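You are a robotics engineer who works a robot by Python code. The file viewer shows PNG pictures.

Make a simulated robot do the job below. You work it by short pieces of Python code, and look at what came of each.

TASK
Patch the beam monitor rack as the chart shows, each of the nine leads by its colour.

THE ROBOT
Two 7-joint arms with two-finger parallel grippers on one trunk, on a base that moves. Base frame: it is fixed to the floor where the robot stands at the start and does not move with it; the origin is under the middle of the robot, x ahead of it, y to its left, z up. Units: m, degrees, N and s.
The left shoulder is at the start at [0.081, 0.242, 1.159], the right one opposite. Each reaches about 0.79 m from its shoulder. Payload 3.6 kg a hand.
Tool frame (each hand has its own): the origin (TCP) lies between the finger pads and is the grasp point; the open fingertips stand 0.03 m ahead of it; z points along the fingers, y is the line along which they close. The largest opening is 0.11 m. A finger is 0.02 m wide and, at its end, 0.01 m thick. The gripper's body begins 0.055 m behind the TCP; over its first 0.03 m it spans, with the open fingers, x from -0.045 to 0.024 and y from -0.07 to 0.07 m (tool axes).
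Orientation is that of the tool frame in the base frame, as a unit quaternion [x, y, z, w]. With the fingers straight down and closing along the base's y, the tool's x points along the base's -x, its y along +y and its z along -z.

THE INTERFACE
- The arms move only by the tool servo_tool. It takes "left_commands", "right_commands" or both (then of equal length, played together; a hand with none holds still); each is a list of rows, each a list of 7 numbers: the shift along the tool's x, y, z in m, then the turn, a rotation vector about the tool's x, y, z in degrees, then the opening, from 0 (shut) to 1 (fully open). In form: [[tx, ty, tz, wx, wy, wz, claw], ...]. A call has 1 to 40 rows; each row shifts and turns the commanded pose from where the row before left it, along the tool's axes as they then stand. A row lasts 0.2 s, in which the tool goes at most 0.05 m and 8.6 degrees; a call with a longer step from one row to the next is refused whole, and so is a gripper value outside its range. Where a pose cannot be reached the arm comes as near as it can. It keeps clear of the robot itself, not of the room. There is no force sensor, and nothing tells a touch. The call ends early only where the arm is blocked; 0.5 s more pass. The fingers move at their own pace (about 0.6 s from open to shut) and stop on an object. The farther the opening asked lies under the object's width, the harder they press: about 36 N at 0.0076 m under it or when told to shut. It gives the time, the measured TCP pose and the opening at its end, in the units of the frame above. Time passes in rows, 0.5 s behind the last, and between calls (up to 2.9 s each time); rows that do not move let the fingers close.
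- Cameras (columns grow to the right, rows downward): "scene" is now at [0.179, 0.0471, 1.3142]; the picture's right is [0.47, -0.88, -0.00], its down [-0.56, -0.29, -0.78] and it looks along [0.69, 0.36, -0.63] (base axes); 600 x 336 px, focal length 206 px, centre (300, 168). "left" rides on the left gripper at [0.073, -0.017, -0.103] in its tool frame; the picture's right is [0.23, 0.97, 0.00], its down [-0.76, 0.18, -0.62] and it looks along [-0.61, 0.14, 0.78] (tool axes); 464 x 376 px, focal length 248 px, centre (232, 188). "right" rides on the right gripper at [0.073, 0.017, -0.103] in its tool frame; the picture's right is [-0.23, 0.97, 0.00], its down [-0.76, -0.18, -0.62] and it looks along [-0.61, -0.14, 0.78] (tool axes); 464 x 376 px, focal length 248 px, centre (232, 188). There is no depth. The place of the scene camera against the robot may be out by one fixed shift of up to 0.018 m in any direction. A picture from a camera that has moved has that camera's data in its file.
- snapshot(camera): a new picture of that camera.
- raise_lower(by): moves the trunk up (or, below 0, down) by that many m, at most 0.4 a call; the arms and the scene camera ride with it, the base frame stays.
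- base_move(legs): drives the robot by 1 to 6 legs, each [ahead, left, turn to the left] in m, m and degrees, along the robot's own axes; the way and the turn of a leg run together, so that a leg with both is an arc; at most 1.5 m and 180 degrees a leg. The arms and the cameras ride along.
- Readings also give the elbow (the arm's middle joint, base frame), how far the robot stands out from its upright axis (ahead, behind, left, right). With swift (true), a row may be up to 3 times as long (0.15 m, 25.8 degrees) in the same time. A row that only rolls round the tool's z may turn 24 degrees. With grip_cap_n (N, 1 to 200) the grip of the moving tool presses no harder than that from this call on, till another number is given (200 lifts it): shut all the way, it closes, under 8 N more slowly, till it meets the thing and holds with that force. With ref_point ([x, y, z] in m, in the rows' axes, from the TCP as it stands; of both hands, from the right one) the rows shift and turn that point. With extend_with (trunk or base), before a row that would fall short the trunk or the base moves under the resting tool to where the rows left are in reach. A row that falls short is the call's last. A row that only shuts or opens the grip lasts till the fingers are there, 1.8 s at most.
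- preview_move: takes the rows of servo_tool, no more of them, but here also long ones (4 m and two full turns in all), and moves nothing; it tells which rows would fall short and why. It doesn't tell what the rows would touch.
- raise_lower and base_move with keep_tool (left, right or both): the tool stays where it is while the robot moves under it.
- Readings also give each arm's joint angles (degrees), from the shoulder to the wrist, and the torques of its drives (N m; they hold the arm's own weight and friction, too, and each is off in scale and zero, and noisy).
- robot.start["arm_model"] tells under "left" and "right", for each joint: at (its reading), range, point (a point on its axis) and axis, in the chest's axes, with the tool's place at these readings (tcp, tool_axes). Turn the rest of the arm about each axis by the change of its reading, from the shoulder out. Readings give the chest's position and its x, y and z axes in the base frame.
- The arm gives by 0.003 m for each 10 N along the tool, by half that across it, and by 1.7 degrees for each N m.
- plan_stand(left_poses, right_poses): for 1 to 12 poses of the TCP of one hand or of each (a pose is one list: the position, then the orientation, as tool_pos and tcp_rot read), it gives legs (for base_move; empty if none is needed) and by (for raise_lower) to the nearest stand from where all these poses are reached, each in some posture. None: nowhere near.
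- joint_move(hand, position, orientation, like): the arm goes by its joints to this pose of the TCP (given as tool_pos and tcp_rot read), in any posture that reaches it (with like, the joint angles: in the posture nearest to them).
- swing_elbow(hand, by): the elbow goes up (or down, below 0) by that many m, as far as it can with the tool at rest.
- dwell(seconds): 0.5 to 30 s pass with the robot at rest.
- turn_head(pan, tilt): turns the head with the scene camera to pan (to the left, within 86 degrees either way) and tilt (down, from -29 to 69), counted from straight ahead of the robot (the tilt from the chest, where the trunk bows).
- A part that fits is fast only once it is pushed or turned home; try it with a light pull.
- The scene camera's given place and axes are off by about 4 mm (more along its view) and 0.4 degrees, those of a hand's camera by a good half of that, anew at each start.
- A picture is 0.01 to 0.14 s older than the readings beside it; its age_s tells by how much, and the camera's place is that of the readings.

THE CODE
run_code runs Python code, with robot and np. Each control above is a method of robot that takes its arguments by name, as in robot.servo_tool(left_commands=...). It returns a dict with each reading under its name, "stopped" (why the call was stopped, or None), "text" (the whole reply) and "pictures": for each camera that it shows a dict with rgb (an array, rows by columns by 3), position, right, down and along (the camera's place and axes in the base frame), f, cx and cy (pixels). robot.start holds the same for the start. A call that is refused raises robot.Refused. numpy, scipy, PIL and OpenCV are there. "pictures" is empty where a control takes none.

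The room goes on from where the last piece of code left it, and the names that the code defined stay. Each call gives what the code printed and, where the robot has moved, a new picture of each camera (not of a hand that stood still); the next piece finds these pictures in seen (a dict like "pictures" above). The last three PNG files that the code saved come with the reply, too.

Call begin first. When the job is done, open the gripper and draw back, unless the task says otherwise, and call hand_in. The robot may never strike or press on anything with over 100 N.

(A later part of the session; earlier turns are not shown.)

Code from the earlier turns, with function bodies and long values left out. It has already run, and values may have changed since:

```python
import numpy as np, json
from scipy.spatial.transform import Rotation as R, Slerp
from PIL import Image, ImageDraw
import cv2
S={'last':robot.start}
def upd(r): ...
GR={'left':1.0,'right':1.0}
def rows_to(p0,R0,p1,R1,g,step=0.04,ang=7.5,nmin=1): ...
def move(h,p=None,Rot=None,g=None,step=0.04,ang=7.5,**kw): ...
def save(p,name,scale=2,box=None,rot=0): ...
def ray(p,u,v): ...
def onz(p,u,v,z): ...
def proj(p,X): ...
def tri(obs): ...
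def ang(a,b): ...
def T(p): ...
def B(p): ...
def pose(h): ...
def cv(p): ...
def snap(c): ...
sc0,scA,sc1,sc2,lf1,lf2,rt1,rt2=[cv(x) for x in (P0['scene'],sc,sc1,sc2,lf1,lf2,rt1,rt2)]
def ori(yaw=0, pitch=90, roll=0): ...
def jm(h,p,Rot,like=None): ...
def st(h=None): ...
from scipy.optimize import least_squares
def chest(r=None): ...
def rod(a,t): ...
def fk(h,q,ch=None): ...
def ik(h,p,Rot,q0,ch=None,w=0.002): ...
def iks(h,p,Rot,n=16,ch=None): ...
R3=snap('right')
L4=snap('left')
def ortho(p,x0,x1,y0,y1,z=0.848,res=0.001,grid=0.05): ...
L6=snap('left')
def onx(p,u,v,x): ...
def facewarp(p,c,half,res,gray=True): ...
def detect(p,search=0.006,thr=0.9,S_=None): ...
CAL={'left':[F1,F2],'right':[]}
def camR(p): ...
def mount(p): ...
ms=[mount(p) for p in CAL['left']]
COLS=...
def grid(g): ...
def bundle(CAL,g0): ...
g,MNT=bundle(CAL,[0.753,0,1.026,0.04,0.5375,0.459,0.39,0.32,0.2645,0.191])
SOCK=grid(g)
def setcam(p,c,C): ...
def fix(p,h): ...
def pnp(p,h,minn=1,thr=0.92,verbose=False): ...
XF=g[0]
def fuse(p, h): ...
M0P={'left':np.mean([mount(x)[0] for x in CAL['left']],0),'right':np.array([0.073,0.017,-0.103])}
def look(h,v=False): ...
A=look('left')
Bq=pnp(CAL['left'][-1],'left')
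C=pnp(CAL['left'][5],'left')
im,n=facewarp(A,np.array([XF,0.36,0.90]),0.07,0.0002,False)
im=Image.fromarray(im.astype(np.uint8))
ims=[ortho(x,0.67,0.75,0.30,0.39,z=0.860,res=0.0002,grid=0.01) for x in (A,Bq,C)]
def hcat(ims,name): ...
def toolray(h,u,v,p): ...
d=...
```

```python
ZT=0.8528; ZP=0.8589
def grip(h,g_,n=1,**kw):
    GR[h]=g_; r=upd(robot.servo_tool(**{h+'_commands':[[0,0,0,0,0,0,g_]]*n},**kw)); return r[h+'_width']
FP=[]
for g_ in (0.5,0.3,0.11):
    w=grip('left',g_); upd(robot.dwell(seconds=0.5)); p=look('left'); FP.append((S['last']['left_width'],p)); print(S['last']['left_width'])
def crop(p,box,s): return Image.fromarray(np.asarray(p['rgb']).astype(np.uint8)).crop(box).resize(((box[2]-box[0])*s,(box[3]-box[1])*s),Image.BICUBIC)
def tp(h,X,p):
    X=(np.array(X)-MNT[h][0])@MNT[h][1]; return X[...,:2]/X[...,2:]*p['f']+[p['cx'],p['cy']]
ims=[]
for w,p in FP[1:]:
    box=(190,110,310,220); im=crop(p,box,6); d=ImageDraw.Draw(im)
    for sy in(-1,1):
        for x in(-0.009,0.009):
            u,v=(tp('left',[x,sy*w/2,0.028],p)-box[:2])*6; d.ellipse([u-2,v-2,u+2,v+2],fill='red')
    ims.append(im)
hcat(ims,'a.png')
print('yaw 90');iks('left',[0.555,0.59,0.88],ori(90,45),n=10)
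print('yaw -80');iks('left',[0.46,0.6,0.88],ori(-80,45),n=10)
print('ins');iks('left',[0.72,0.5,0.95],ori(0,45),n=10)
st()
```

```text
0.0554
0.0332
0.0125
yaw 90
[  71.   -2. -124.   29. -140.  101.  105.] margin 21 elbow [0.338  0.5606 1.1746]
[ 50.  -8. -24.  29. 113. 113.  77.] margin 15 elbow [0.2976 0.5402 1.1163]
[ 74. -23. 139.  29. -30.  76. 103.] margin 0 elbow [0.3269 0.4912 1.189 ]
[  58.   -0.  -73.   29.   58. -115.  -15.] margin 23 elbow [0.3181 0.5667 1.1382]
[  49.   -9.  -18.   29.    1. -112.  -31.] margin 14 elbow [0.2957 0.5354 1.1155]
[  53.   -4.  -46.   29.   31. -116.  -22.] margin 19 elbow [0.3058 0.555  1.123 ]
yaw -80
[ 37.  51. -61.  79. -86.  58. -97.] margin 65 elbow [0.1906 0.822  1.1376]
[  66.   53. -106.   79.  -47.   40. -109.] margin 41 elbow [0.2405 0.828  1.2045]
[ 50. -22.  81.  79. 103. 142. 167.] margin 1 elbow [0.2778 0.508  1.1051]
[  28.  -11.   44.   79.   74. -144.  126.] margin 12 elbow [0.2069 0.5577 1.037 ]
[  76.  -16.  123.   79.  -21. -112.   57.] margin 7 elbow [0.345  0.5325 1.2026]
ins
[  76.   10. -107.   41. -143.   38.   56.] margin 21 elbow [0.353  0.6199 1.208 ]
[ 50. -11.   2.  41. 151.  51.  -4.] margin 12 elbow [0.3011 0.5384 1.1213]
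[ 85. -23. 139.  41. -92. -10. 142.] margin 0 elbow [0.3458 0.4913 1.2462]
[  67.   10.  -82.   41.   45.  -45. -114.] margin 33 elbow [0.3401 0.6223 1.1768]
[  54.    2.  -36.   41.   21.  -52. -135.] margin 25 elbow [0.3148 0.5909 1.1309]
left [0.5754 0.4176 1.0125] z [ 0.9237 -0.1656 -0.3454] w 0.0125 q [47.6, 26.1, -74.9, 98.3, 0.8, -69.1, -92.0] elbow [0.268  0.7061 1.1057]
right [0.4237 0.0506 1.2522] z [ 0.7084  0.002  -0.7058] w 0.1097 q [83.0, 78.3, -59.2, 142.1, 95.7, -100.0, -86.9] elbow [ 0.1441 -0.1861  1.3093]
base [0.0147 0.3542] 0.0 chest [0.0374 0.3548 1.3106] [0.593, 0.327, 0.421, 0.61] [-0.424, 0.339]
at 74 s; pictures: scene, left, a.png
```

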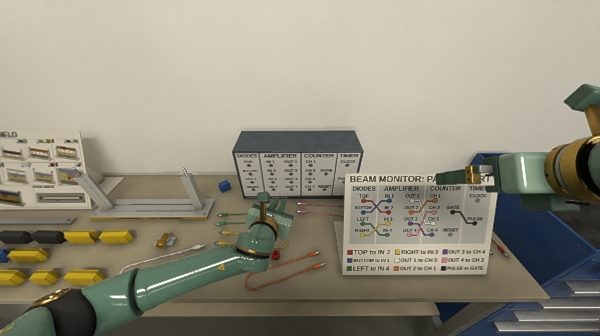

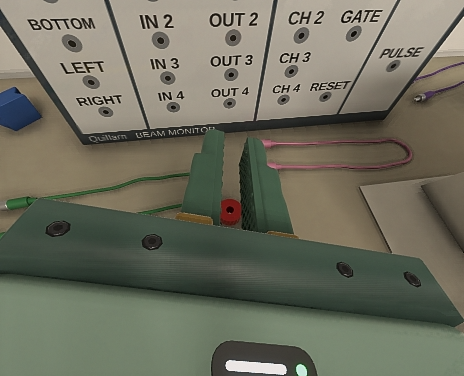

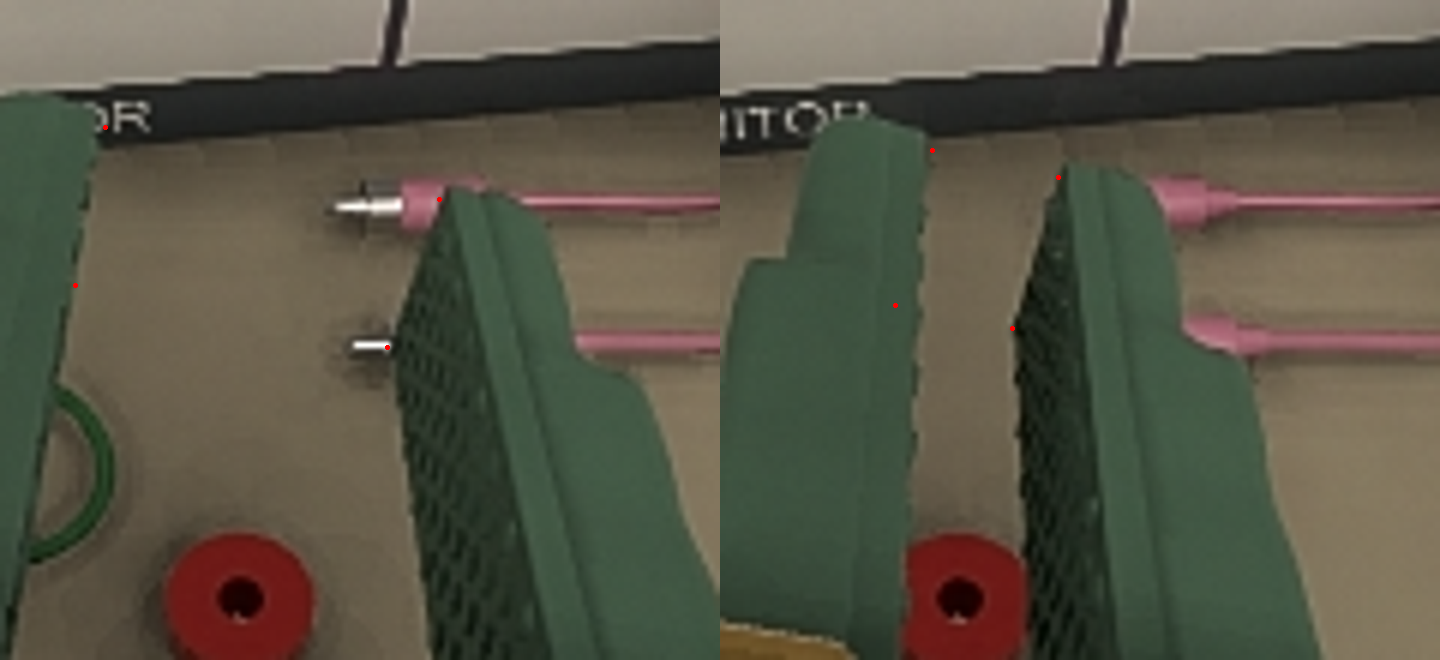

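```python
for u,v in [(36,199),(408,252),(0,245),(463,325)]:
    o,d=toolray('left',u,v,A); print(o+d*(-0.055-o[2])/d[2])
S4=cv(seen['scene'])
print('post top',tri([(sc2,232.5,152),(S4,184.5,167)]))
print('chart TL',tri([(sc2,384,157),(sc1,337,149),(S4,345.5,174),(fix(L4,'left'),464,205)][:3]))
print('chart TL/BL from right cam',tri([(cv(R3),266,1),(S4,345.5,174)]))
r=move('left',[0.48,0.52,1.08],ori(0,40),g=0.25)
t0=S['last']['time']; r=upd(robot.base_move(legs=[[0.07,0,0]])); print(S['last']['time']-t0); st()
r=upd(robot.turn_head(pan=8,tilt=45))
```

```text
[ 0.0216 -0.0564 -0.055 ]
[ 0.0243  0.0498 -0.055 ]
[-0.0008 -0.0715 -0.055 ]
[-0.0152  0.1075 -0.055 ]
post top (array([0.6938, 0.7334, 1.0525]), [array([-0.,  0.]), array([0., 0.])])
chart TL (array([0.5866, 0.2279, 1.1099]), [array([-0.4, -0.1]), array([-0.1, -0. ]), array([0.6, 0.2])])
chart TL/BL from right cam (array([0.6136, 0.2244, 1.0895]), [array([2.3, 0.7]), array([-0.9, -0.4])])
left at [0.4782 0.521  1.0795] err [-1.8  1.  -0.5] ang 0.28 w 0.0275
1.4000000000000057
left [0.5455 0.5208 1.0806] z [ 0.7668  0.001  -0.6419] w 0.0275 q [39.5, 39.1, -53.5, 130.6, 45.5, -110.3, -81.8] elbow [0.2911 0.7749 1.112 ]
right [0.4904 0.0521 1.2532] z [ 0.7084  0.002  -0.7058] w 0.1097 q [83.0, 78.3, -59.2, 142.1, 95.7, -100.0, -86.9] elbow [ 0.2112 -0.19    1.3116]
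base [0.0827 0.3559] -0.1999999999999993 chest [0.1047 0.3544 1.3096] [0.491, 0.295, 0.495, 0.61] [-0.424, 0.339]
at 78 s; pictures: scene, right, left
```

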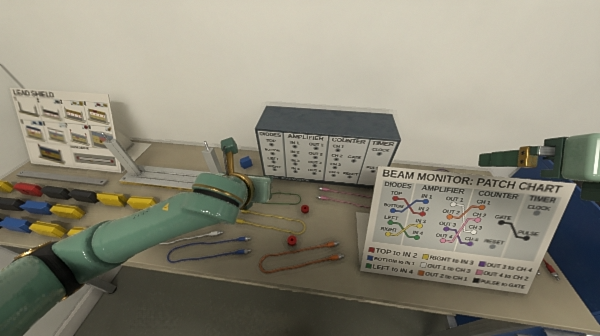

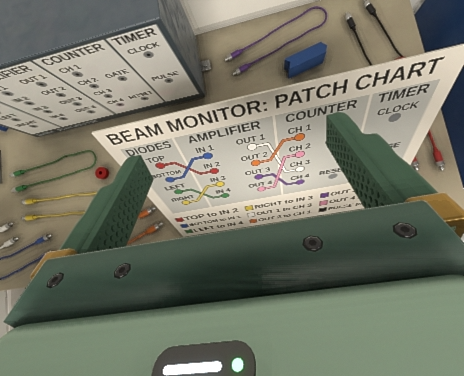

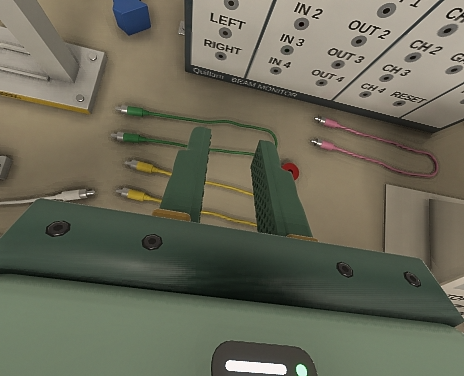

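```python
from scipy.spatial import cKDTree
def boxpts(x0,x1,y0,y1,z0,z1,s=0.006):
    ax=[np.linspace(a,b,max(2,int(np.ceil((b-a)/s))+1)) for a,b in((x0,x1),(y0,y1),(z0,z1))]
    P=np.stack(np.meshgrid(*ax,indexing='ij'),-1); m=np.zeros(P.shape[:3],bool); m[[0,-1]]=1;m[:,[0,-1]]=1;m[:,:,[0,-1]]=1; return P[m]
tt=np.linspace(0,1,60)[:,None,None]; yy=np.linspace(-0.195,0.229,85)[None,:,None]
board=(np.array([0.443,0,0.855])*(1-tt)+np.array([0.590,0,1.112])*tt+yy*np.array([0,1,0])).reshape(-1,3)
tt=np.linspace(0,1,50)[:,None]
strut=np.concatenate([np.array([0.64,y,0.856])*(1-tt)+np.array([0.575,y,1.08])*tt for y in(0.16,0.14,-0.10)])
ENV={'rack':boxpts(0.7557,0.905,0.133,0.585,0.853,1.088,0.004),'chart':np.concatenate([board,board+[0.006,0,-0.003],strut,boxpts(0.445,0.647,-0.19,0.232,0.853,0.858)]),
 'post':np.concatenate([boxpts(0.675,0.725,0.715,0.755,0.853,1.055),boxpts(0.655,0.755,0.70,1.1,0.853,0.872)]),'wall':boxpts(0.925,0.93,-0.6,1.1,0.85,1.6,0.012),
 'spools':np.concatenate([boxpts(0.605,0.637,0.39,0.422,0.853,0.875),boxpts(0.487,0.519,0.415,0.447,0.853,0.875)]),'clamp':boxpts(0.53,0.585,0.775,0.84,0.853,0.89),
 'brick':boxpts(0.745,0.80,-0.13,-0.03,0.853,0.895)}
TREES={k:cKDTree(v) for k,v in ENV.items()}
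def handpts(h,w):
    sy=-1 if h=='left' else 1
    f=[boxpts(-0.01,0.01,*sorted([s*w/2,s*(w/2+0.011)]),0.01,0.03,0.005) for s in(-1,1)]+[boxpts(-0.012,0.012,*sorted([s*w/2,s*(w/2+0.02)]),-0.055,0.01,0.006) for s in(-1,1)]
    return {'fing':np.concatenate(f),'body':boxpts(-0.045,0.026,-0.062,0.062,-0.115,-0.055,0.008),'cam':boxpts(0.052,0.105,sy*0.017-0.025,sy*0.017+0.025,-0.14,-0.088,0.008)}
def clear(h,p,Rot,w=0.03,q=None,arm=True,lim=0.04):
    p=np.array(p,float); out={}
    parts={k:(Rot.apply(v)+p,0) for k,v in handpts(h,w).items()}
    parts['wrist']=(Rot.apply(np.linspace([0,0,-0.13],[0,0,-0.19],8))+p,0.05)
    if arm:
        q,e=ik(h,p,Rot,np.array(S['last'][h+'_joint angles'] if q is None else q)); pts=fk(h,q)[2]
        parts['fore']=(np.linspace(pts[3],pts[5],40),0.055); parts['upper']=(np.linspace(pts[1],pts[3],30),0.06)
    for k,(P,rad) in parts.items():
        for n,t in TREES.items():
            d=t.query(P,distance_upper_bound=lim+rad)[0].min()-rad
            if d<lim: out[k+'-'+n]=round(d*1000)
        if k!='fing' and P[:,2].min()-rad-ZT<lim: out[k+'-table']=round((P[:,2].min()-rad-ZT)*1000)
    print('clear',out,(np.round(q),round(e,3)) if arm else ''); return q
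PHI=45
OFF=np.array([0.0329,0,-0.0216])   # collar front from TCP, in plug axes (ahead, left, up)
def plugR(yaw,roll=0,pitch=0): return R.from_euler('z',yaw,degrees=True)*R.from_euler('y',pitch,degrees=True)*R.from_euler('x',roll,degrees=True)
def handfor(c,yaw,roll=0,off=None,pitch=0):
    P=plugR(yaw,roll,pitch); return np.array(c,float)-P.apply(OFF if off is None else off),P*ori(0,PHI)
def settle(t=0.5): upd(robot.dwell(seconds=t))
def rel(h,p0,R0,p1,R1,g=None,step=0.04,ang=7.5,**kw):
    if g is not None: GR[h]=g
    rows=rows_to(np.array(p0,float),R0,np.array(p1,float),R1,GR[h],step,ang)
    while rows:
        r=upd(robot.servo_tool(**{h+'_commands':rows[:40]},**kw)); rows=rows[40:]
        for l in r['text'].split('\n'):
            if 'reach' in l or 'short' in l or 'block' in l: print('  !!',l); rows=[]
        if r.get('stopped'): break
    return r
def go(h,p,Rot=None,**kw):
    p0,R0=pose(h); return rel(h,p0,R0,p,R0 if Rot is None else Rot,**kw)
def path(h,wps,step=0.03,ang=7.0,**kw):
    p0,R0=pose(h); rows=[]
    for p,Q in wps:
        p=np.array(p,float); Q=R0 if Q is None else Q; rows+=rows_to(p0,R0,p,Q,GR[h],step,ang); p0,R0=p,Q
    while rows:
        r=upd(robot.servo_tool(**{h+'_commands':rows[:40]},**kw)); rows=rows[40:]
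        for l in r['text'].split('\n'):
            if 'reach' in l or 'short' in l or 'block' in l: print('  !!',l); rows=[]
        if r.get('stopped'): break
    p,Q=pose(h); print(h,'end',p,'err',np.round((p-p0)*1000,1),round(np.degrees((Q.inv()*R0).magnitude()),1),'w',S['last'][h+'_width'],'q',S['last'][h+'_joint angles'])
def plugview(p,c,yaw,res=0.0002,ahead=0.025,back=0.055,side=0.025,marks=True):
    a=np.array([np.cos(np.radians(yaw)),np.sin(np.radians(yaw)),0]); l=np.array([-a[1],a[0],0])
    s=np.arange(ahead,-back,-res); t=np.arange(side,-side,-res)
    P=np.array(c)+s[:,None,None]*a+t[None,:,None]*l
    uv=proj(p,P.reshape(-1,3)).reshape(P.shape[:2]+(2,)).astype(np.float32)
    im=Image.fromarray(cv2.remap(np.asarray(p['rgb']).astype(np.uint8),uv[...,0]-0.5,uv[...,1]-0.5,cv2.INTER_CUBIC))
    if marks:
        d=ImageDraw.Draw(im); f=lambda s,t:((side-t)/res,(ahead-s)/res)
        for s0,s1,r_ in PSEG: d.rectangle([f(s0,r_),f(s1,-r_)],outline=(0,255,255))
    return im
PSEG=[(0.009,0,0.0027),(0,-0.008,0.006),(-0.008,-0.027,0.006),(-0.027,-0.035,0.003)]
c=[0.669,0.657,ZP]; p,Q=handfor(c,93); clear('left',p,Q,q=[58,0,-73,40,58,-115,-15])
path('left',[([0.58,0.58,1.0],ori(45,45)),(p+[0,0,0.07],Q)]); settle(); K=look('left',True)
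hcat([plugview(K,c,93),ortho(K,0.58,0.72,0.58,0.72,ZP,0.00035,0.01)],'a.png')
```

```text
clear {'body-rack': 17, 'body-table': 35, 'wrist-rack': 28} (array([ 63.,  -4., -65.,  11.,  45., -96., -30.]), np.float64(0.239))
left end [0.6687 0.6252 0.9523] err [-2.   1.   1.8] 0.1 w 0.0275 q [69.3, -6.1, -60.5, 9.1, 47.0, -107.6, -29.8]
at 83 s; pictures: scene, left, a.png
```

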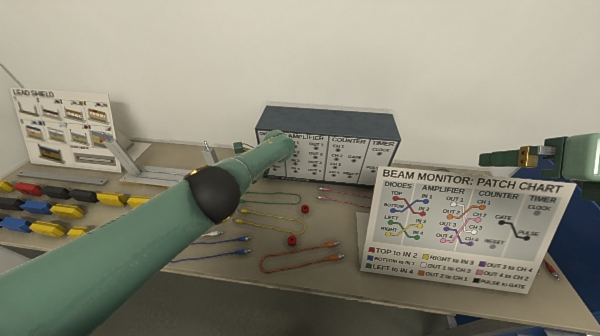

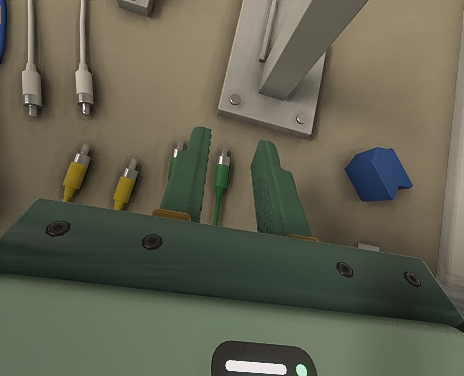

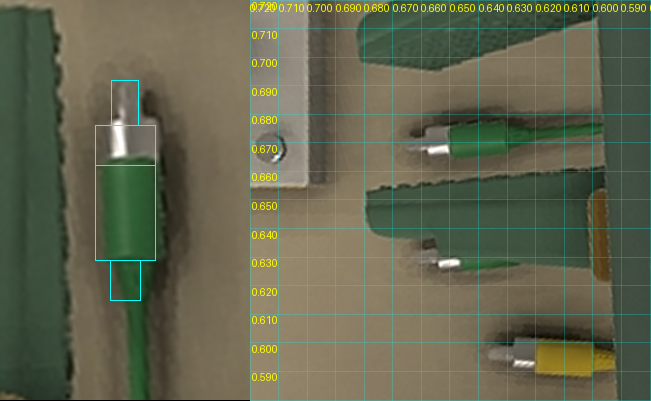

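```python
go('right',[0.42,0.0,1.22],ori(0,45))
r=upd(robot.raise_lower(by=-0.13,keep_tool='both')); settle(); st()
def fitplug(p,c,yaw,rng=0.008,yr=16,verbose=True):
    # fit the coloured body (12 x 19 mm) and boot by colour contrast; c = collar front, on the plug's axis
    src=np.asarray(p['rgb']).astype(np.float32); c=np.array(c,float)
    def samp(P):
        uv=proj(p,P.reshape(-1,3)).astype(np.float32); return cv2.remap(src,uv[None,:,0]-0.5,uv[None,:,1]-0.5,cv2.INTER_LINEAR)[0]
    def pts(x,st_):
        y=np.radians(yaw+x[2]); a=np.array([np.cos(y),np.sin(y),0]); l=np.array([-a[1],a[0],0])
        a0=np.array([np.cos(np.radians(yaw)),np.sin(np.radians(yaw)),0]); l0=np.array([-a0[1],a0[0],0])
        m=c+a0*(x[0]*0.001-0.0175)+l0*x[1]*0.001+a*0.0175
        return m,m+st_[:,:1]*a+st_[:,1:]*l
    mk=lambda ss,ts:np.array([(s,t) for s in ss for t in ts])*0.001
    core=mk(np.linspace(-24,-11,7),[-3,-1.5,0,1.5,3])
    ss=np.linspace(-26,-9.5,12)
    inn=np.r_[mk(ss,[-5,5]),mk([-9.2],np.linspace(-4,4,8)),mk([-26],[-4.5,-4,4,4.5]),mk([-29,-31,-33],[-1.5,1.5])]
    out=np.r_[mk(ss,[-7,7]),mk([-6.8],np.linspace(-4,4,8)),mk([-28.5],[-5.5,-5,5,5.5]),mk([-29,-31,-33],[-4.8,4.8])]
    ALL=np.r_[core,inn,out]; n1,n2=len(core),len(inn)
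    def feat(v):
        s=v.sum(1,keepdims=True)+20; return np.c_[v/s*3,0.25*np.log(s)]
    def cost(x):
        F=feat(samp(pts(x,ALL)[1])); m=np.median(F[:n1],0); d=np.linalg.norm(F-m,axis=1); d=np.minimum(d,0.6)
        return d[:n1].mean()*0.5+d[n1:n1+n2].mean()-d[n1+n2:].mean()
    R_=rng*1000
    cand=sorted(((cost([a,b,y]),a,b,y) for a in np.arange(-R_,R_+.1,2) for b in np.arange(-R_,R_+.1,1.5) for y in np.arange(-yr,yr+.1,8)))[:3]
    from scipy.optimize import minimize
    best=min((minimize(cost,cd[1:],method='Nelder-Mead',options=dict(initial_simplex=np.array(cd[1:])+np.r_[np.zeros((1,3)),np.diag([1,1,4])],xatol=0.03,fatol=1e-4)) for cd in cand),key=lambda s:s.fun)
    m,_=pts(best.x,core)
    if verbose: print('plug',m,'yaw',round(yaw+best.x[2],1),'shift',np.round(best.x,1),'score',round(-best.fun,2))
    return m,yaw+best.x[2]
c1,y1=fitplug(K,[0.669,0.657,ZP],93)
K2=look('left'); c2,y2=fitplug(K2,c1,y1)
L6c=pnp(fuse(L6,'left'),'left'); c3,y3=fitplug(L6c,c1,y1)
hcat([plugview(K,c1,y1),plugview(K2,c2,y2),plugview(L6c,c3,y3)],'a.png')
```

```text
!! right hand out of reach, approached as far as the arm can: row 1 (row 1: joint 4 at its end (1 is at the shoulder); short by 0.016 m and 0.0 degrees)
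left [0.6696 0.6234 0.9522] z [-0.0358  0.7052 -0.7081] w 0.0275 q [69.1, -6.0, -60.6, 9.4, 46.9, -107.6, -29.8] elbow [0.4132 0.5369 1.194 ]
right [0.4794 0.0415 1.2509] z [ 0.7084  0.002  -0.7058] w 0.1097 q [82.1, 82.2, -58.6, 143.9, 95.5, -97.1, -88.8] elbow [ 0.1909 -0.1969  1.3105]
base [0.0825 0.3559] -0.1999999999999993 chest [0.1056 0.3543 1.3103] [0.651, 0.296, 0.301, 0.614] [-0.424, 0.339]
plug [0.6697 0.6578 0.8589] yaw 94.9 shift [ 0.8 -1.4  1.9] score 0.33
plug [0.6696 0.6577 0.8589] yaw 95.0 shift [-0.1  0.1  0.1] score 0.32
plug [0.6703 0.6577 0.8589] yaw 93.1 shift [-0.1  0.  -1.8] score 0.23
at 85 s; pictures: scene, right, a.png
```

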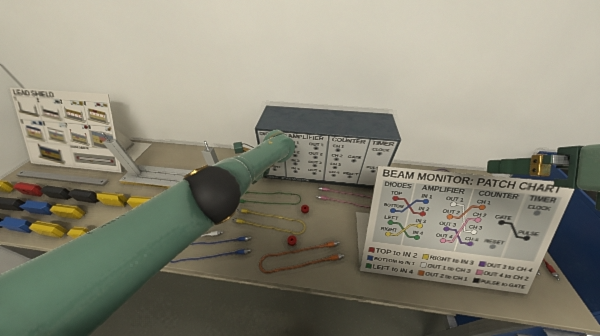

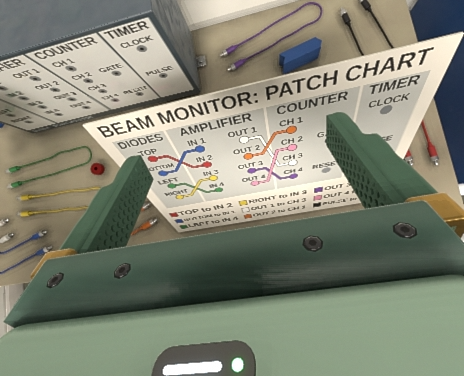

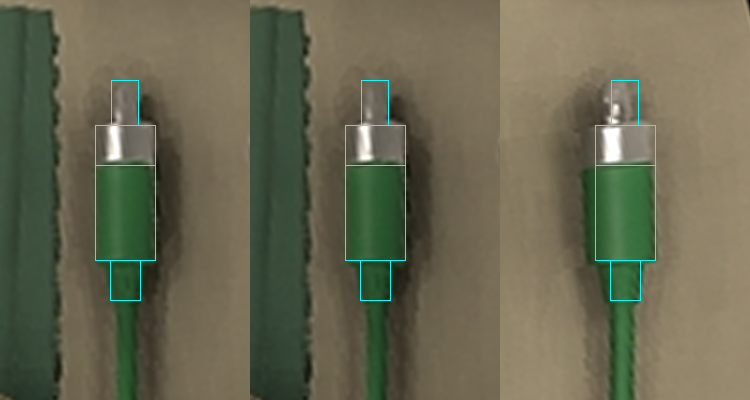

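```python
print(r['text'][-600:])
path('right',[([0.50,-0.15,1.36],ori(0,45))])
r=upd(robot.raise_lower(by=-0.13,keep_tool='left')); settle(); print(r['text'][-900:]); st()
```

```text
roached as far as the arm can: row 1
right_tool_pos: [0.427, 0.2218, 1.2508]
right_tcp_rot: [0.906, 0.18, 0.376, -0.076]
right_width: 0.1097
right_joint angles: [82.1, 82.2, -58.6, 143.9, 95.5, -97.2, -88.8]
right_joint torques: [6.68, 1.86, 5.94, -0.76, -0.38, -0.03, 0.06]
right_elbow: [0.2517, -0.1089, 1.3105]
trunk travel left (down, up): [-0.424, 0.339]
robot x, y, heading: [-0.06, 0.3604, 22.3]
stands out: [0.652, 0.296, 0.301, 0.614]
chest position: [-0.038, 0.3677, 1.3103]
chest axes: [[0.9233, 0.3793, -0.06], [-0.38, 0.925, 0.0001], [0.0555, 0.0227, 0.9982]]
head pan, tilt: [7.9, 45.0]
right end [ 0.4976 -0.148   1.361 ] err [-2.4  2.   1. ] 0.3 w 0.1097 q [86.5, 92.8, -46.9, 108.1, 119.1, -96.8, -134.4]
_tool_pos: [0.3803, 0.8322, 0.9523]
left_tcp_rot: [0.494, 0.781, 0.204, -0.323]
left_width: 0.0275
left_joint angles: [71.3, -9.0, -63.7, 2.2, 48.2, -102.9, -33.0]
left_joint torques: [15.94, -0.95, 0.3, 3.39, -0.28, -0.33, -0.01]
left_elbow: [0.1808, 0.6401, 1.2064]
left hand out of reach, approached as far as the arm can: row 1
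right_tool_pos: [0.5184, 0.0522, 1.3521]
right_tcp_rot: [0.906, 0.179, 0.377, -0.076]
right_width: 0.1097
right_joint angles: [86.1, 93.1, -47.4, 108.3, 118.2, -95.4, -135.0]
right_joint torques: [4.88, 2.07, 6.62, 0.32, -0.09, 0.44, 0.05]
right_elbow: [0.1967, -0.1316, 1.3276]
trunk travel left (down, up): [-0.419, 0.344]
robot x, y, heading: [-0.06, 0.3604, 22.3]
stands out: [0.652, 0.296, 0.303, 0.614]
chest position: [-0.0378, 0.3685, 1.3066]
chest axes: [[0.9232, 0.3793, -0.0619], [-0.38, 0.925, 0.0002], [0.0573, 0.0234, 0.9981]]
head pan, tilt: [7.9, 45.0]
left [0.6699 0.6238 0.9518] z [-0.0358  0.7052 -0.7081] w 0.0275 q [71.1, -8.6, -63.6, 3.1, 48.3, -103.4, -32.6] elbow [0.4112 0.5233 1.2042]
right [ 0.4988 -0.1502  1.352 ] z [ 0.7098  0.0009 -0.7044] w 0.1097 q [86.1, 93.1, -47.4, 108.3, 118.2, -95.4, -135.0] elbow [ 0.1314 -0.1969  1.3276]
base [0.0825 0.3559] -0.1999999999999993 chest [0.1061 0.3548 1.3066] [0.652, 0.296, 0.302, 0.614] [-0.419, 0.344]
at 88 s; pictures: scene, right
```

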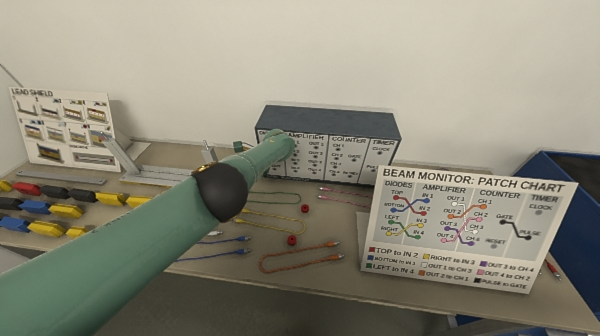

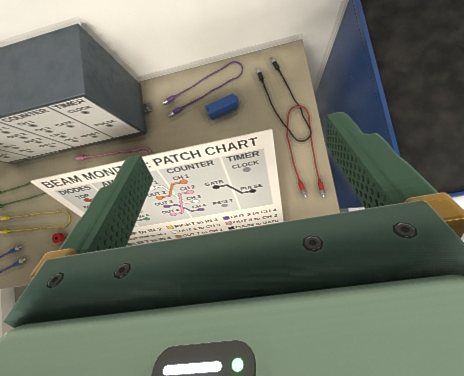

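```python
path('left',[([0.655,0.62,0.99],None),([0.58,0.60,1.1],ori(60,45))])
r=upd(robot.raise_lower(by=-0.13,keep_tool='left')); settle(); st()
```

```text
!! left hand out of reach, approached as far as the arm can: row 1 (row 1: joint 4 at its end (1 is at the shoulder); short by 0.019 m and 0.0 degrees)
left end [0.6699 0.6234 0.9533] err [  89.9   23.4 -146.7] 33.0 w 0.0275 q [71.6, -9.4, -63.7, 1.5, 48.2, -102.6, -33.3]
left [0.6706 0.6243 0.9535] z [-0.0365  0.7055 -0.7078] w 0.0275 q [71.7, -8.9, -64.9, 2.5, 49.8, -103.5, -32.8] elbow [0.4131 0.5196 1.2028]
right [ 0.4993 -0.1487  1.3493] z [ 0.7098  0.0009 -0.7044] w 0.1097 q [94.6, 93.0, -55.4, 108.6, 118.2, -96.1, -134.6] elbow [ 0.1325 -0.2006  1.3202]
base [0.0825 0.3559] -0.1999999999999993 chest [0.1072 0.3542 1.3043] [0.654, 0.296, 0.303, 0.614] [-0.418, 0.345]
at 91 s; pictures: scene
```

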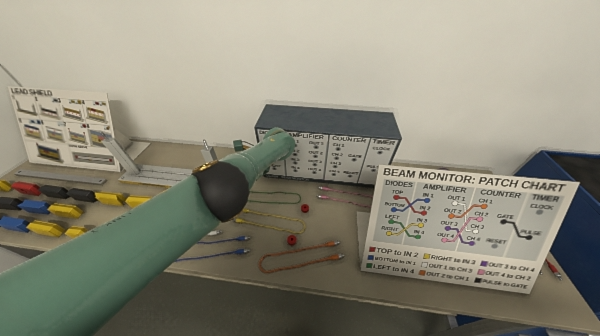

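```python
q0=np.array(S['last']['left_joint angles']); pt=np.array([0.62,0.62,1.0]); Qt=ori(85,45)
q1,e=ik('left',pt,Qt,np.array([65,0,-62,45,50,-115,-20.])); print(q1,e)
for t in np.linspace(0,1,6):
    p,A_,_=fk('left',q0+(q1-q0)*t); print(p,end=' '); clear('left',p,R.from_matrix(A_),arm=False)
r=jm('left',pt,Qt,like=q1)
```

```text
[  75.1827   22.1472  -91.636    71.367    99.8043 -141.0341    9.2217] 5.5725107094456444e-05
[0.6714 0.6239 0.9531] clear {'body-rack': 17, 'wrist-rack': 27} 
[0.6911 0.6191 0.9764] clear {'fing-rack': 29, 'body-rack': 1, 'wrist-rack': 16} 
[0.6949 0.6142 0.9933] clear {'fing-rack': 26, 'body-rack': 0, 'wrist-rack': 17} 
[0.6834 0.6115 1.0022] clear {'fing-rack': 38, 'body-rack': 10, 'wrist-rack': 31} 
[0.6579 0.613  1.0037] clear {'body-rack': 38} 
[0.62 0.62 1.  ] clear {} 
left [0.6199 0.6203 0.9996] z [ 0.0596  0.7048 -0.7069] w 0.0275 q [75.3, 22.1, -91.6, 71.3, 99.8, -141.0, 9.2] elbow [0.4095 0.6853 1.2072]
at 93 s; pictures: scene, left
```

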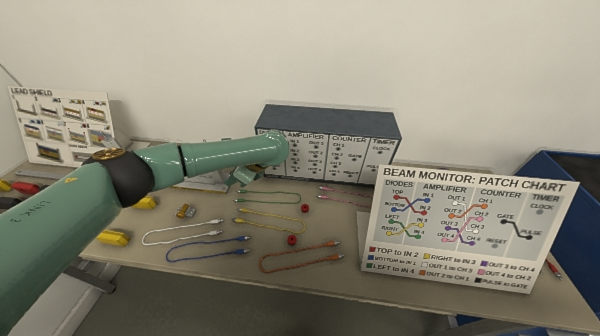

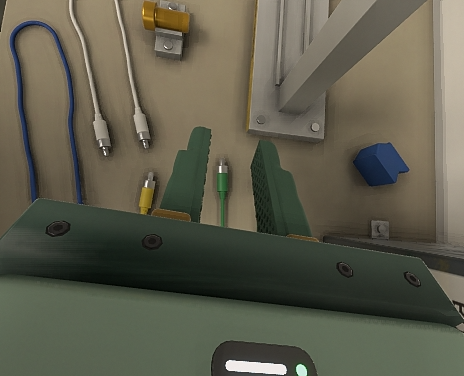

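```python
path('left',[([0.58,0.60,1.06],ori(50,45))])
r=upd(robot.raise_lower(by=-0.13,keep_tool='left')); settle(); st()
p,Q=handfor(c1,y1); clear('left',p,Q)
for k in('RIGHT','IN4','TOP','CH4'):
    p,Q=handfor(SOCK[k],0); clear('left',p,Q,q=[67,10,-82,41,45,-45,-114])
```

```text
left end [0.581  0.5982 1.0619] err [ 1.  -1.8  1.9] 0.5 w 0.0275 q [77.2, 37.5, -89.9, 109.6, 88.6, -139.3, -8.9]
left [0.5803 0.5979 1.0616] z [ 0.4592  0.5399 -0.7055] w 0.0275 q [107.8, 40.4, -95.6, 120.8, 122.7, -152.1, 6.5] elbow [0.4144 0.7757 1.208 ]
right [ 0.5007 -0.1497  1.22  ] z [ 0.7038  0.0012 -0.7104] w 0.1097 q [67.8, 106.5, -30.0, 112.8, 123.4, -82.9, -141.4] elbow [ 0.1072 -0.192   1.2324]
base [0.0825 0.3559] -0.1999999999999993 chest [0.1412 0.3542 1.1761] [0.533, 0.296, 0.485, 0.611] [-0.288, 0.475]
clear {'body-rack': 12, 'body-table': 35, 'wrist-rack': 22, 'fore-rack': 17} (array([  88.,   16., -103.,   56.,  109., -133.,    7.]), np.float64(0.0))
clear {'fing-rack': 5, 'cam-rack': 21} (array([ 72.,  37., -73.,  96.,  53., -81., -94.]), np.float64(0.0))
clear {'fing-rack': 5, 'cam-rack': 21} (array([ 66.,  22., -63.,  91.,  48., -92., -94.]), np.float64(0.0))
clear {'fing-rack': 5} (array([  76.,   34.,  -57.,  100.,   69., -102.,  -97.]), np.float64(0.0))
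clear {'fing-rack': 5, 'cam-rack': 21, 'wrist-chart': 40, 'fore-chart': 35} (array([ 79.,   1., -82.,  71.,  52., -89., -80.]), np.float64(0.0))
at 98 s; pictures: scene, right, left
```

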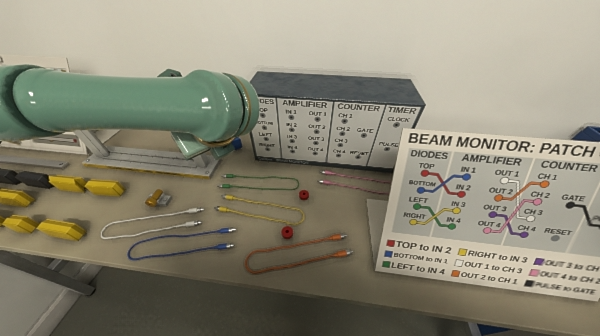

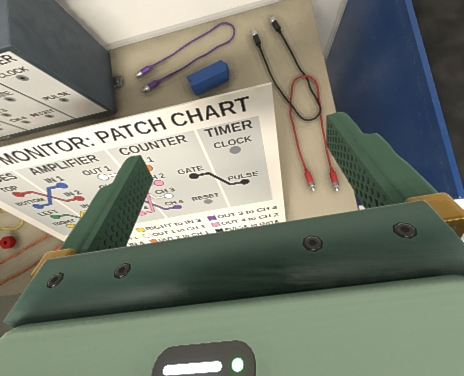

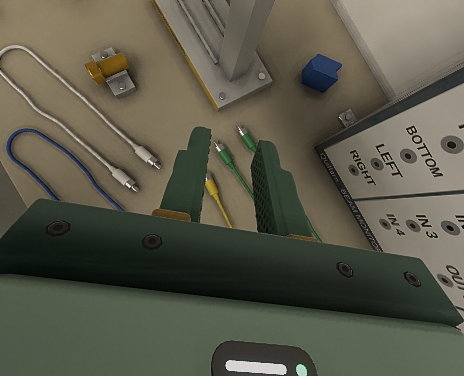

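```python
def withtool(p,h,t,Q):
    q=dict(p); q['tool']=(np.array(t),Q); return fix(q,h)
def approach(h,c,yaw,hy=None,dz=-0.0006,g_=0.25,yr=16):
    # from a hover above the plug: look, centre, go down till the finger corners just meet the table
    GR[h]=g_; est=None; n=0; ims=[]
    for hgt in (0.03,0.010,0.004,0.0):
        p,Q=handfor(c,yaw if hy is None else hy)
        if hy is not None:
            a=lambda y:np.array([np.cos(np.radians(y)),np.sin(np.radians(y)),0]); p=p-0.018*a(yaw)+0.018*a(hy)
        p=p+[0,0,hgt+(dz if hgt==0 else 0)]
        if est is None: go(h,p,Q,step=0.025)
        else: rel(h,est[0],est[1],p,Q,step=0.01)
        settle(); K=look(h); t,Qm=K['tool']
        if est is not None and K['n']<4:
            n+=1; w=1/(n+1); t=p+(t-p)*w; Qm=Slerp([0,1],R.concatenate([Q,Qm]))(w); K=withtool(K,h,t,Qm)
        est=(t,Qm); print('h',hgt,'tool-aim',np.round((K['tool'][0]-p)*1000,1),'n',K['n'],end=' ')
        if hgt>0.005: c,yaw=fitplug(K,c,yaw,rng=0.006 if hgt>0.02 else 0.002,yr=yr if hgt>0.02 else 8)
        else: print()
        ims.append(plugview(K,c,yaw))
    hcat(ims,'a.png'); return c,yaw,K
p,Q=handfor(c1,92)
path('left',[(p+[-0.03,0,0.09],Q),(p+[0,0,0.04],Q)])
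c1,y1,K=approach('left',c1,y1,hy=92)
st('left')
```

```text
left end [0.6722 0.626  0.9199] err [ 1.3  1.1 -0.6] 0.6 w 0.0275 q [94.5, 18.0, -107.4, 63.1, 114.8, -134.1, 7.4]
h 0.03 tool-aim [-1.  -0.2  0. ] n 0 plug [0.6695 0.6582 0.8589] yaw 95.6 shift [0.4 0.  0.8] score 0.33
h 0.01 tool-aim [0.2 0.1 0. ] n 0 plug [0.6697 0.6588 0.8589] yaw 97.5 shift [ 0.6 -0.9  1.9] score 0.33
h 0.004 tool-aim [-0.8 -0.2 -0. ] n 0 
h 0.0 tool-aim [-0.1 -0.1 -0.4] n 0 
left [0.6727 0.625  0.8784] z [-0.0239  0.7078 -0.706 ] w 0.0275 q [89.4, 16.4, -106.5, 59.1, 107.4, -128.3, 4.3] elbow [0.4608 0.6548 1.1163]
at 105 s; pictures: scene, left, a.png
```

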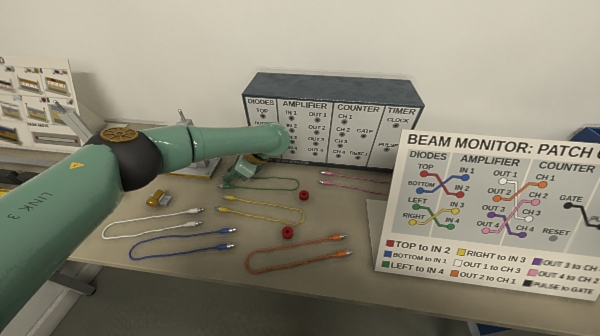

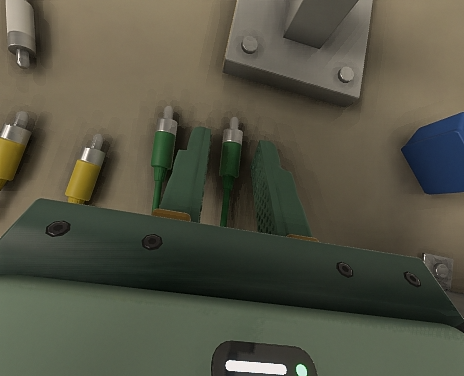

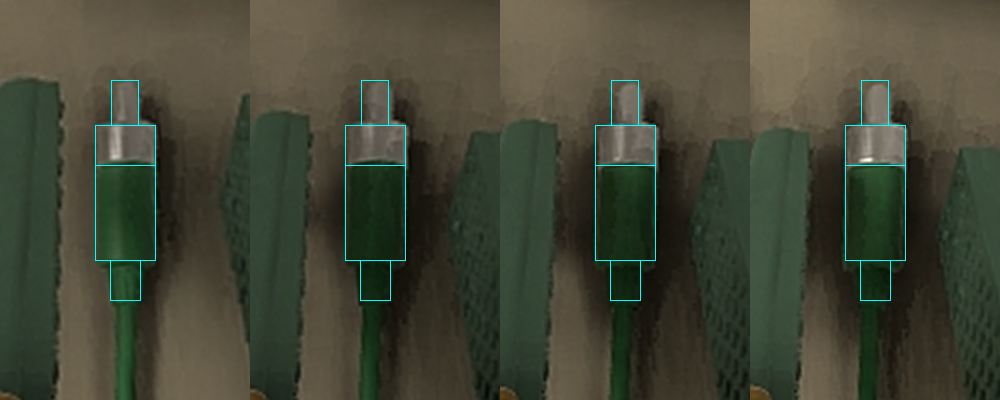

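```python
def handview(p,h,off=None,**kw):
    t,Q=p['tool']; P=Q*ori(0,PHI).inv(); off=OFF if off is None else off
    # picture in the plug's own axes
    q=setcam(p,P.inv().apply(p['position']-t),P.inv().as_matrix()@camR(p))
    return q
def inhand(p,h,off=None,yaw=0):
    off=OFF if off is None else off
    return plugview(handview(p,h),off,yaw,res=0.0001,ahead=0.018,back=0.045,side=0.014)
K0=K
print(grip('left',0.14),grip('left',0.0,2)); settle(); K1=look('left')
t,Q=K1['tool']; rel('left',t,Q,t+[0,0,0.03],Q,step=0.01); settle(); K2=look('left')
hcat([inhand(k,'left') for k in (K0,K1,K2)],'a.png'); print(S['last']['left_width'],K1['tool'][0],K2['tool'][0])
```

```text
0.0154 0.0108
0.0108 [0.6721 0.6268 0.8788] [0.6721 0.6271 0.9092]
at 108 s; pictures: scene, left, a.png
```

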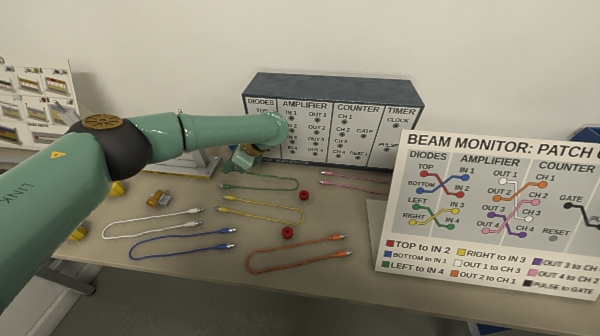

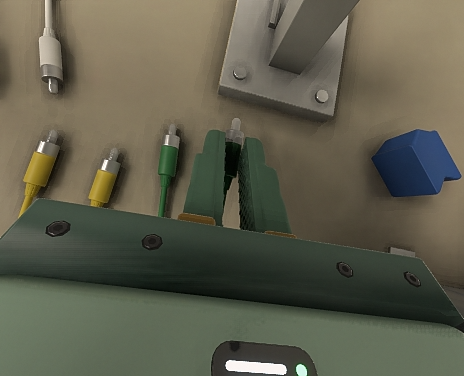

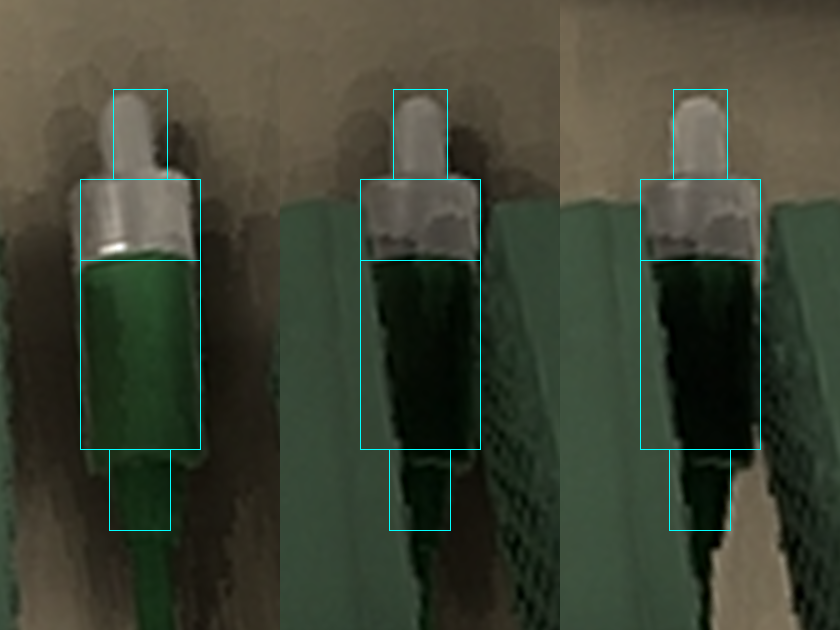

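```python
off=np.array([0.032,0,-0.0205])
p,Q=handfor(SOCK['IN4']+[-0.025,0,0],0,off=off)
path('left',[([0.655,0.60,0.96],ori(80,45)),([0.66,0.52,0.97],ori(20,45)),(p+[-0.02,0,0.02],Q),(p,Q)],step=0.02,ang=6)
settle(); K=look('left',True)
def plugpos(K,off):
    t,Q=K['tool']; P=Q*ori(0,PHI).inv(); return t+P.apply(off),P
print((plugpos(K,off)[0]-SOCK['IN4'])*1000)
hcat([inhand(K,'left',off),crop(K,(160,50,320,200),4)],'a.png')
save(snap('scene'),'b.png',4,box=(150,60,420,290))
```

```text
left end [0.6976 0.4586 0.9244] err [-1.   0.6 -1.3] 0.3 w 0.0108 q [86.2, 28.2, -93.8, 97.2, 56.5, -83.3, -74.1]
pnp n 6 dt [ 0.1 -0.2  0.4] dr [-0.06 -0.06  0.07] rms 0.08
[-25.615    0.7388  -1.0367]
at 113 s; pictures: scene, left, a.png, b.png
```

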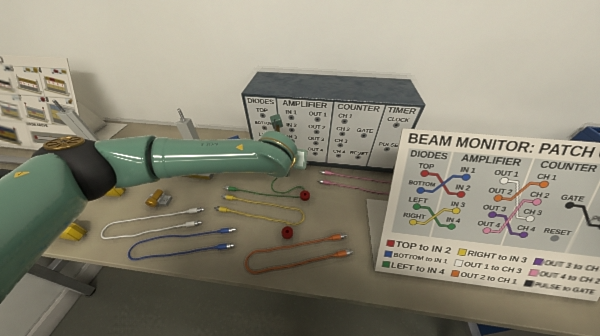

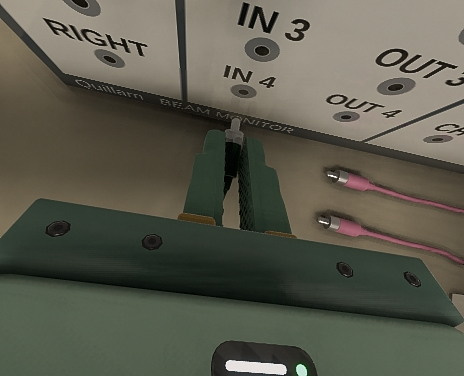

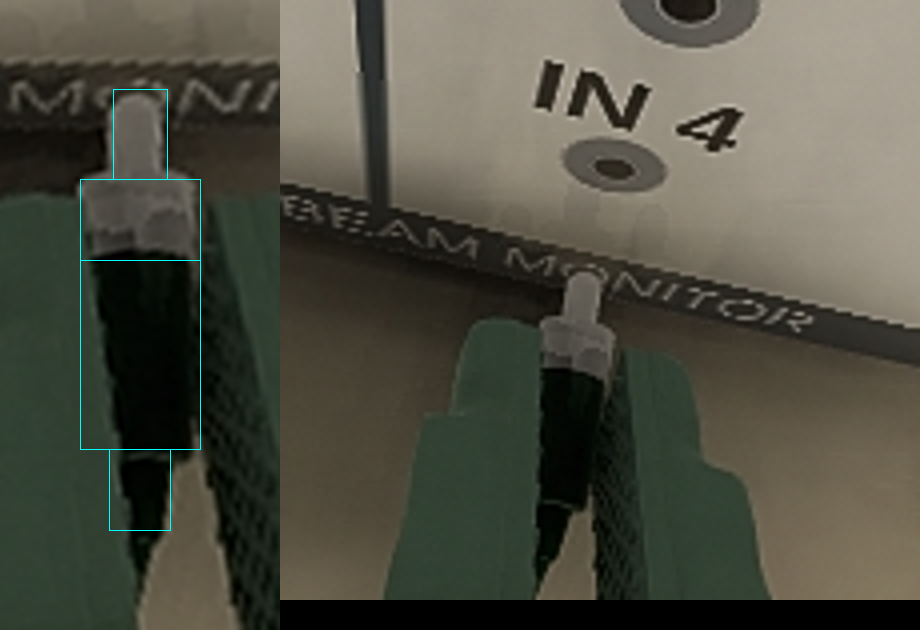

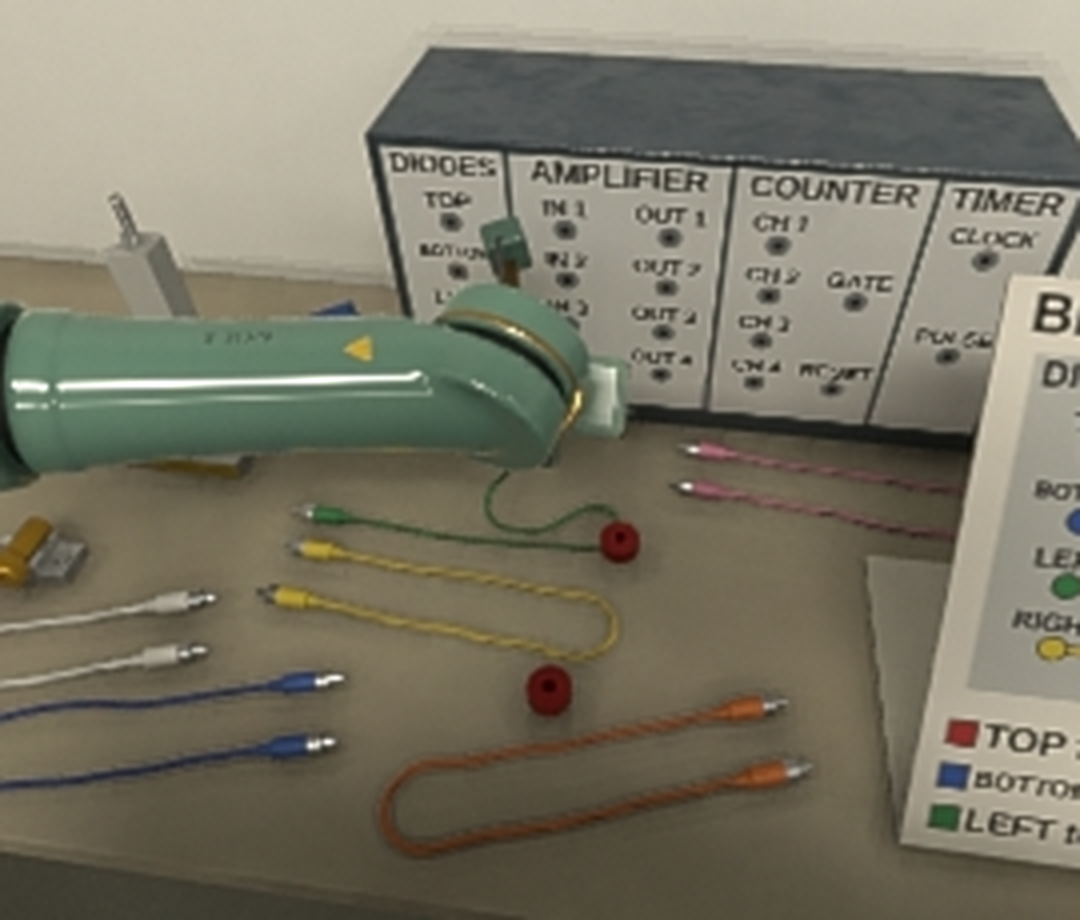

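```python
def align(h,name,off,roll=0,dx=-0.013,dy=0,dz=0,n=3):
    p,Q=handfor(SOCK[name]+[dx,dy,dz],0,roll,off=off); K=look(h)
    for i in range(n):
        e=(plugpos(K,off)[0]-SOCK[name]-[dx,dy,dz]); a=np.degrees((K['tool'][1].inv()*Q).magnitude())
        if np.abs(e).max()<0.0003 and a<0.4: break
        rel(h,*K['tool'],p,Q,step=0.008); settle(); K=look(h)
    print('aligned',np.round((plugpos(K,off)[0]-SOCK[name])*1000,2),'n',K['n'],'ang',round(np.degrees((K['tool'][1].inv()*Q).magnitude()),2)); return K
def shift(h,K,d,step=0.002,**kw):
    t,Q=K['tool']; rel(h,t,Q,t+np.array(d),Q,step=step,**kw); settle(); return look(h)
def feed(h,name,off,K,xs,roll=0):
    x=(plugpos(K,off)[0]-SOCK[name])[0]*1000; ims=[]
    for x1 in xs:
        K=shift(h,K,[(x1-x)/1000,0,0]); x=x1; c,P=plugpos(K,off); e=(c-SOCK[name])*1000
        print('cmd',x1,'at',np.round(e,2),'lag',round(x1-e[0],2),'rot',np.round(np.degrees((P*plugR(0,roll).inv()).as_rotvec()),2),'n',K['n'],'w',S['last'][h+'_width'],'tq',S['last'][h+'_joint torques'])
        ims.append(inhand(K,h,off))
        if x1-e[0]>1.6 and e[0]<-2.5: print('resisted'); break
    hcat(ims,'a.png'); return K,x
K=align('left','IN4',off)
K,x=feed('left','IN4',off,K,[-10,-8,-6,-4,-2])
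```

```text
aligned [-13.     0.23  -0.56] n 6 ang 0.48
cmd -10 at [-9.45 -0.37 -0.72] lag -0.55 rot [-0.18  0.23 -0.46] n 6 w 0.0108 tq [14.75, 0.6, 6.69, 1.45, -0.46, -0.02, -0.03]
cmd -8 at [-8.07 -0.01  2.02] lag 0.07 rot [-0.21  0.23 -0.46] n 6 w 0.0108 tq [14.51, 0.76, 6.36, 0.22, -0.56, -0.03, -0.07]
cmd -6 at [-6.73  0.02  1.95] lag 0.73 rot [-0.2   0.17 -0.46] n 6 w 0.0108 tq [14.58, 1.15, 6.05, -0.34, -0.59, -0.1, -0.03]
cmd -4 at [-5.37 -0.01  2.  ] lag 1.37 rot [-0.18  0.31 -0.48] n 6 w 0.0108 tq [15.37, 1.35, 6.49, -0.85, -0.88, -0.13, -0.02]
cmd -2 at [-4.76 -0.07  1.89] lag 2.76 rot [-0.14  0.34 -0.44] n 7 w 0.0108 tq [14.67, 1.31, 6.52, -1.25, -0.86, -0.01, -0.04]
resisted
at 123 s; pictures: scene, left, a.png
```

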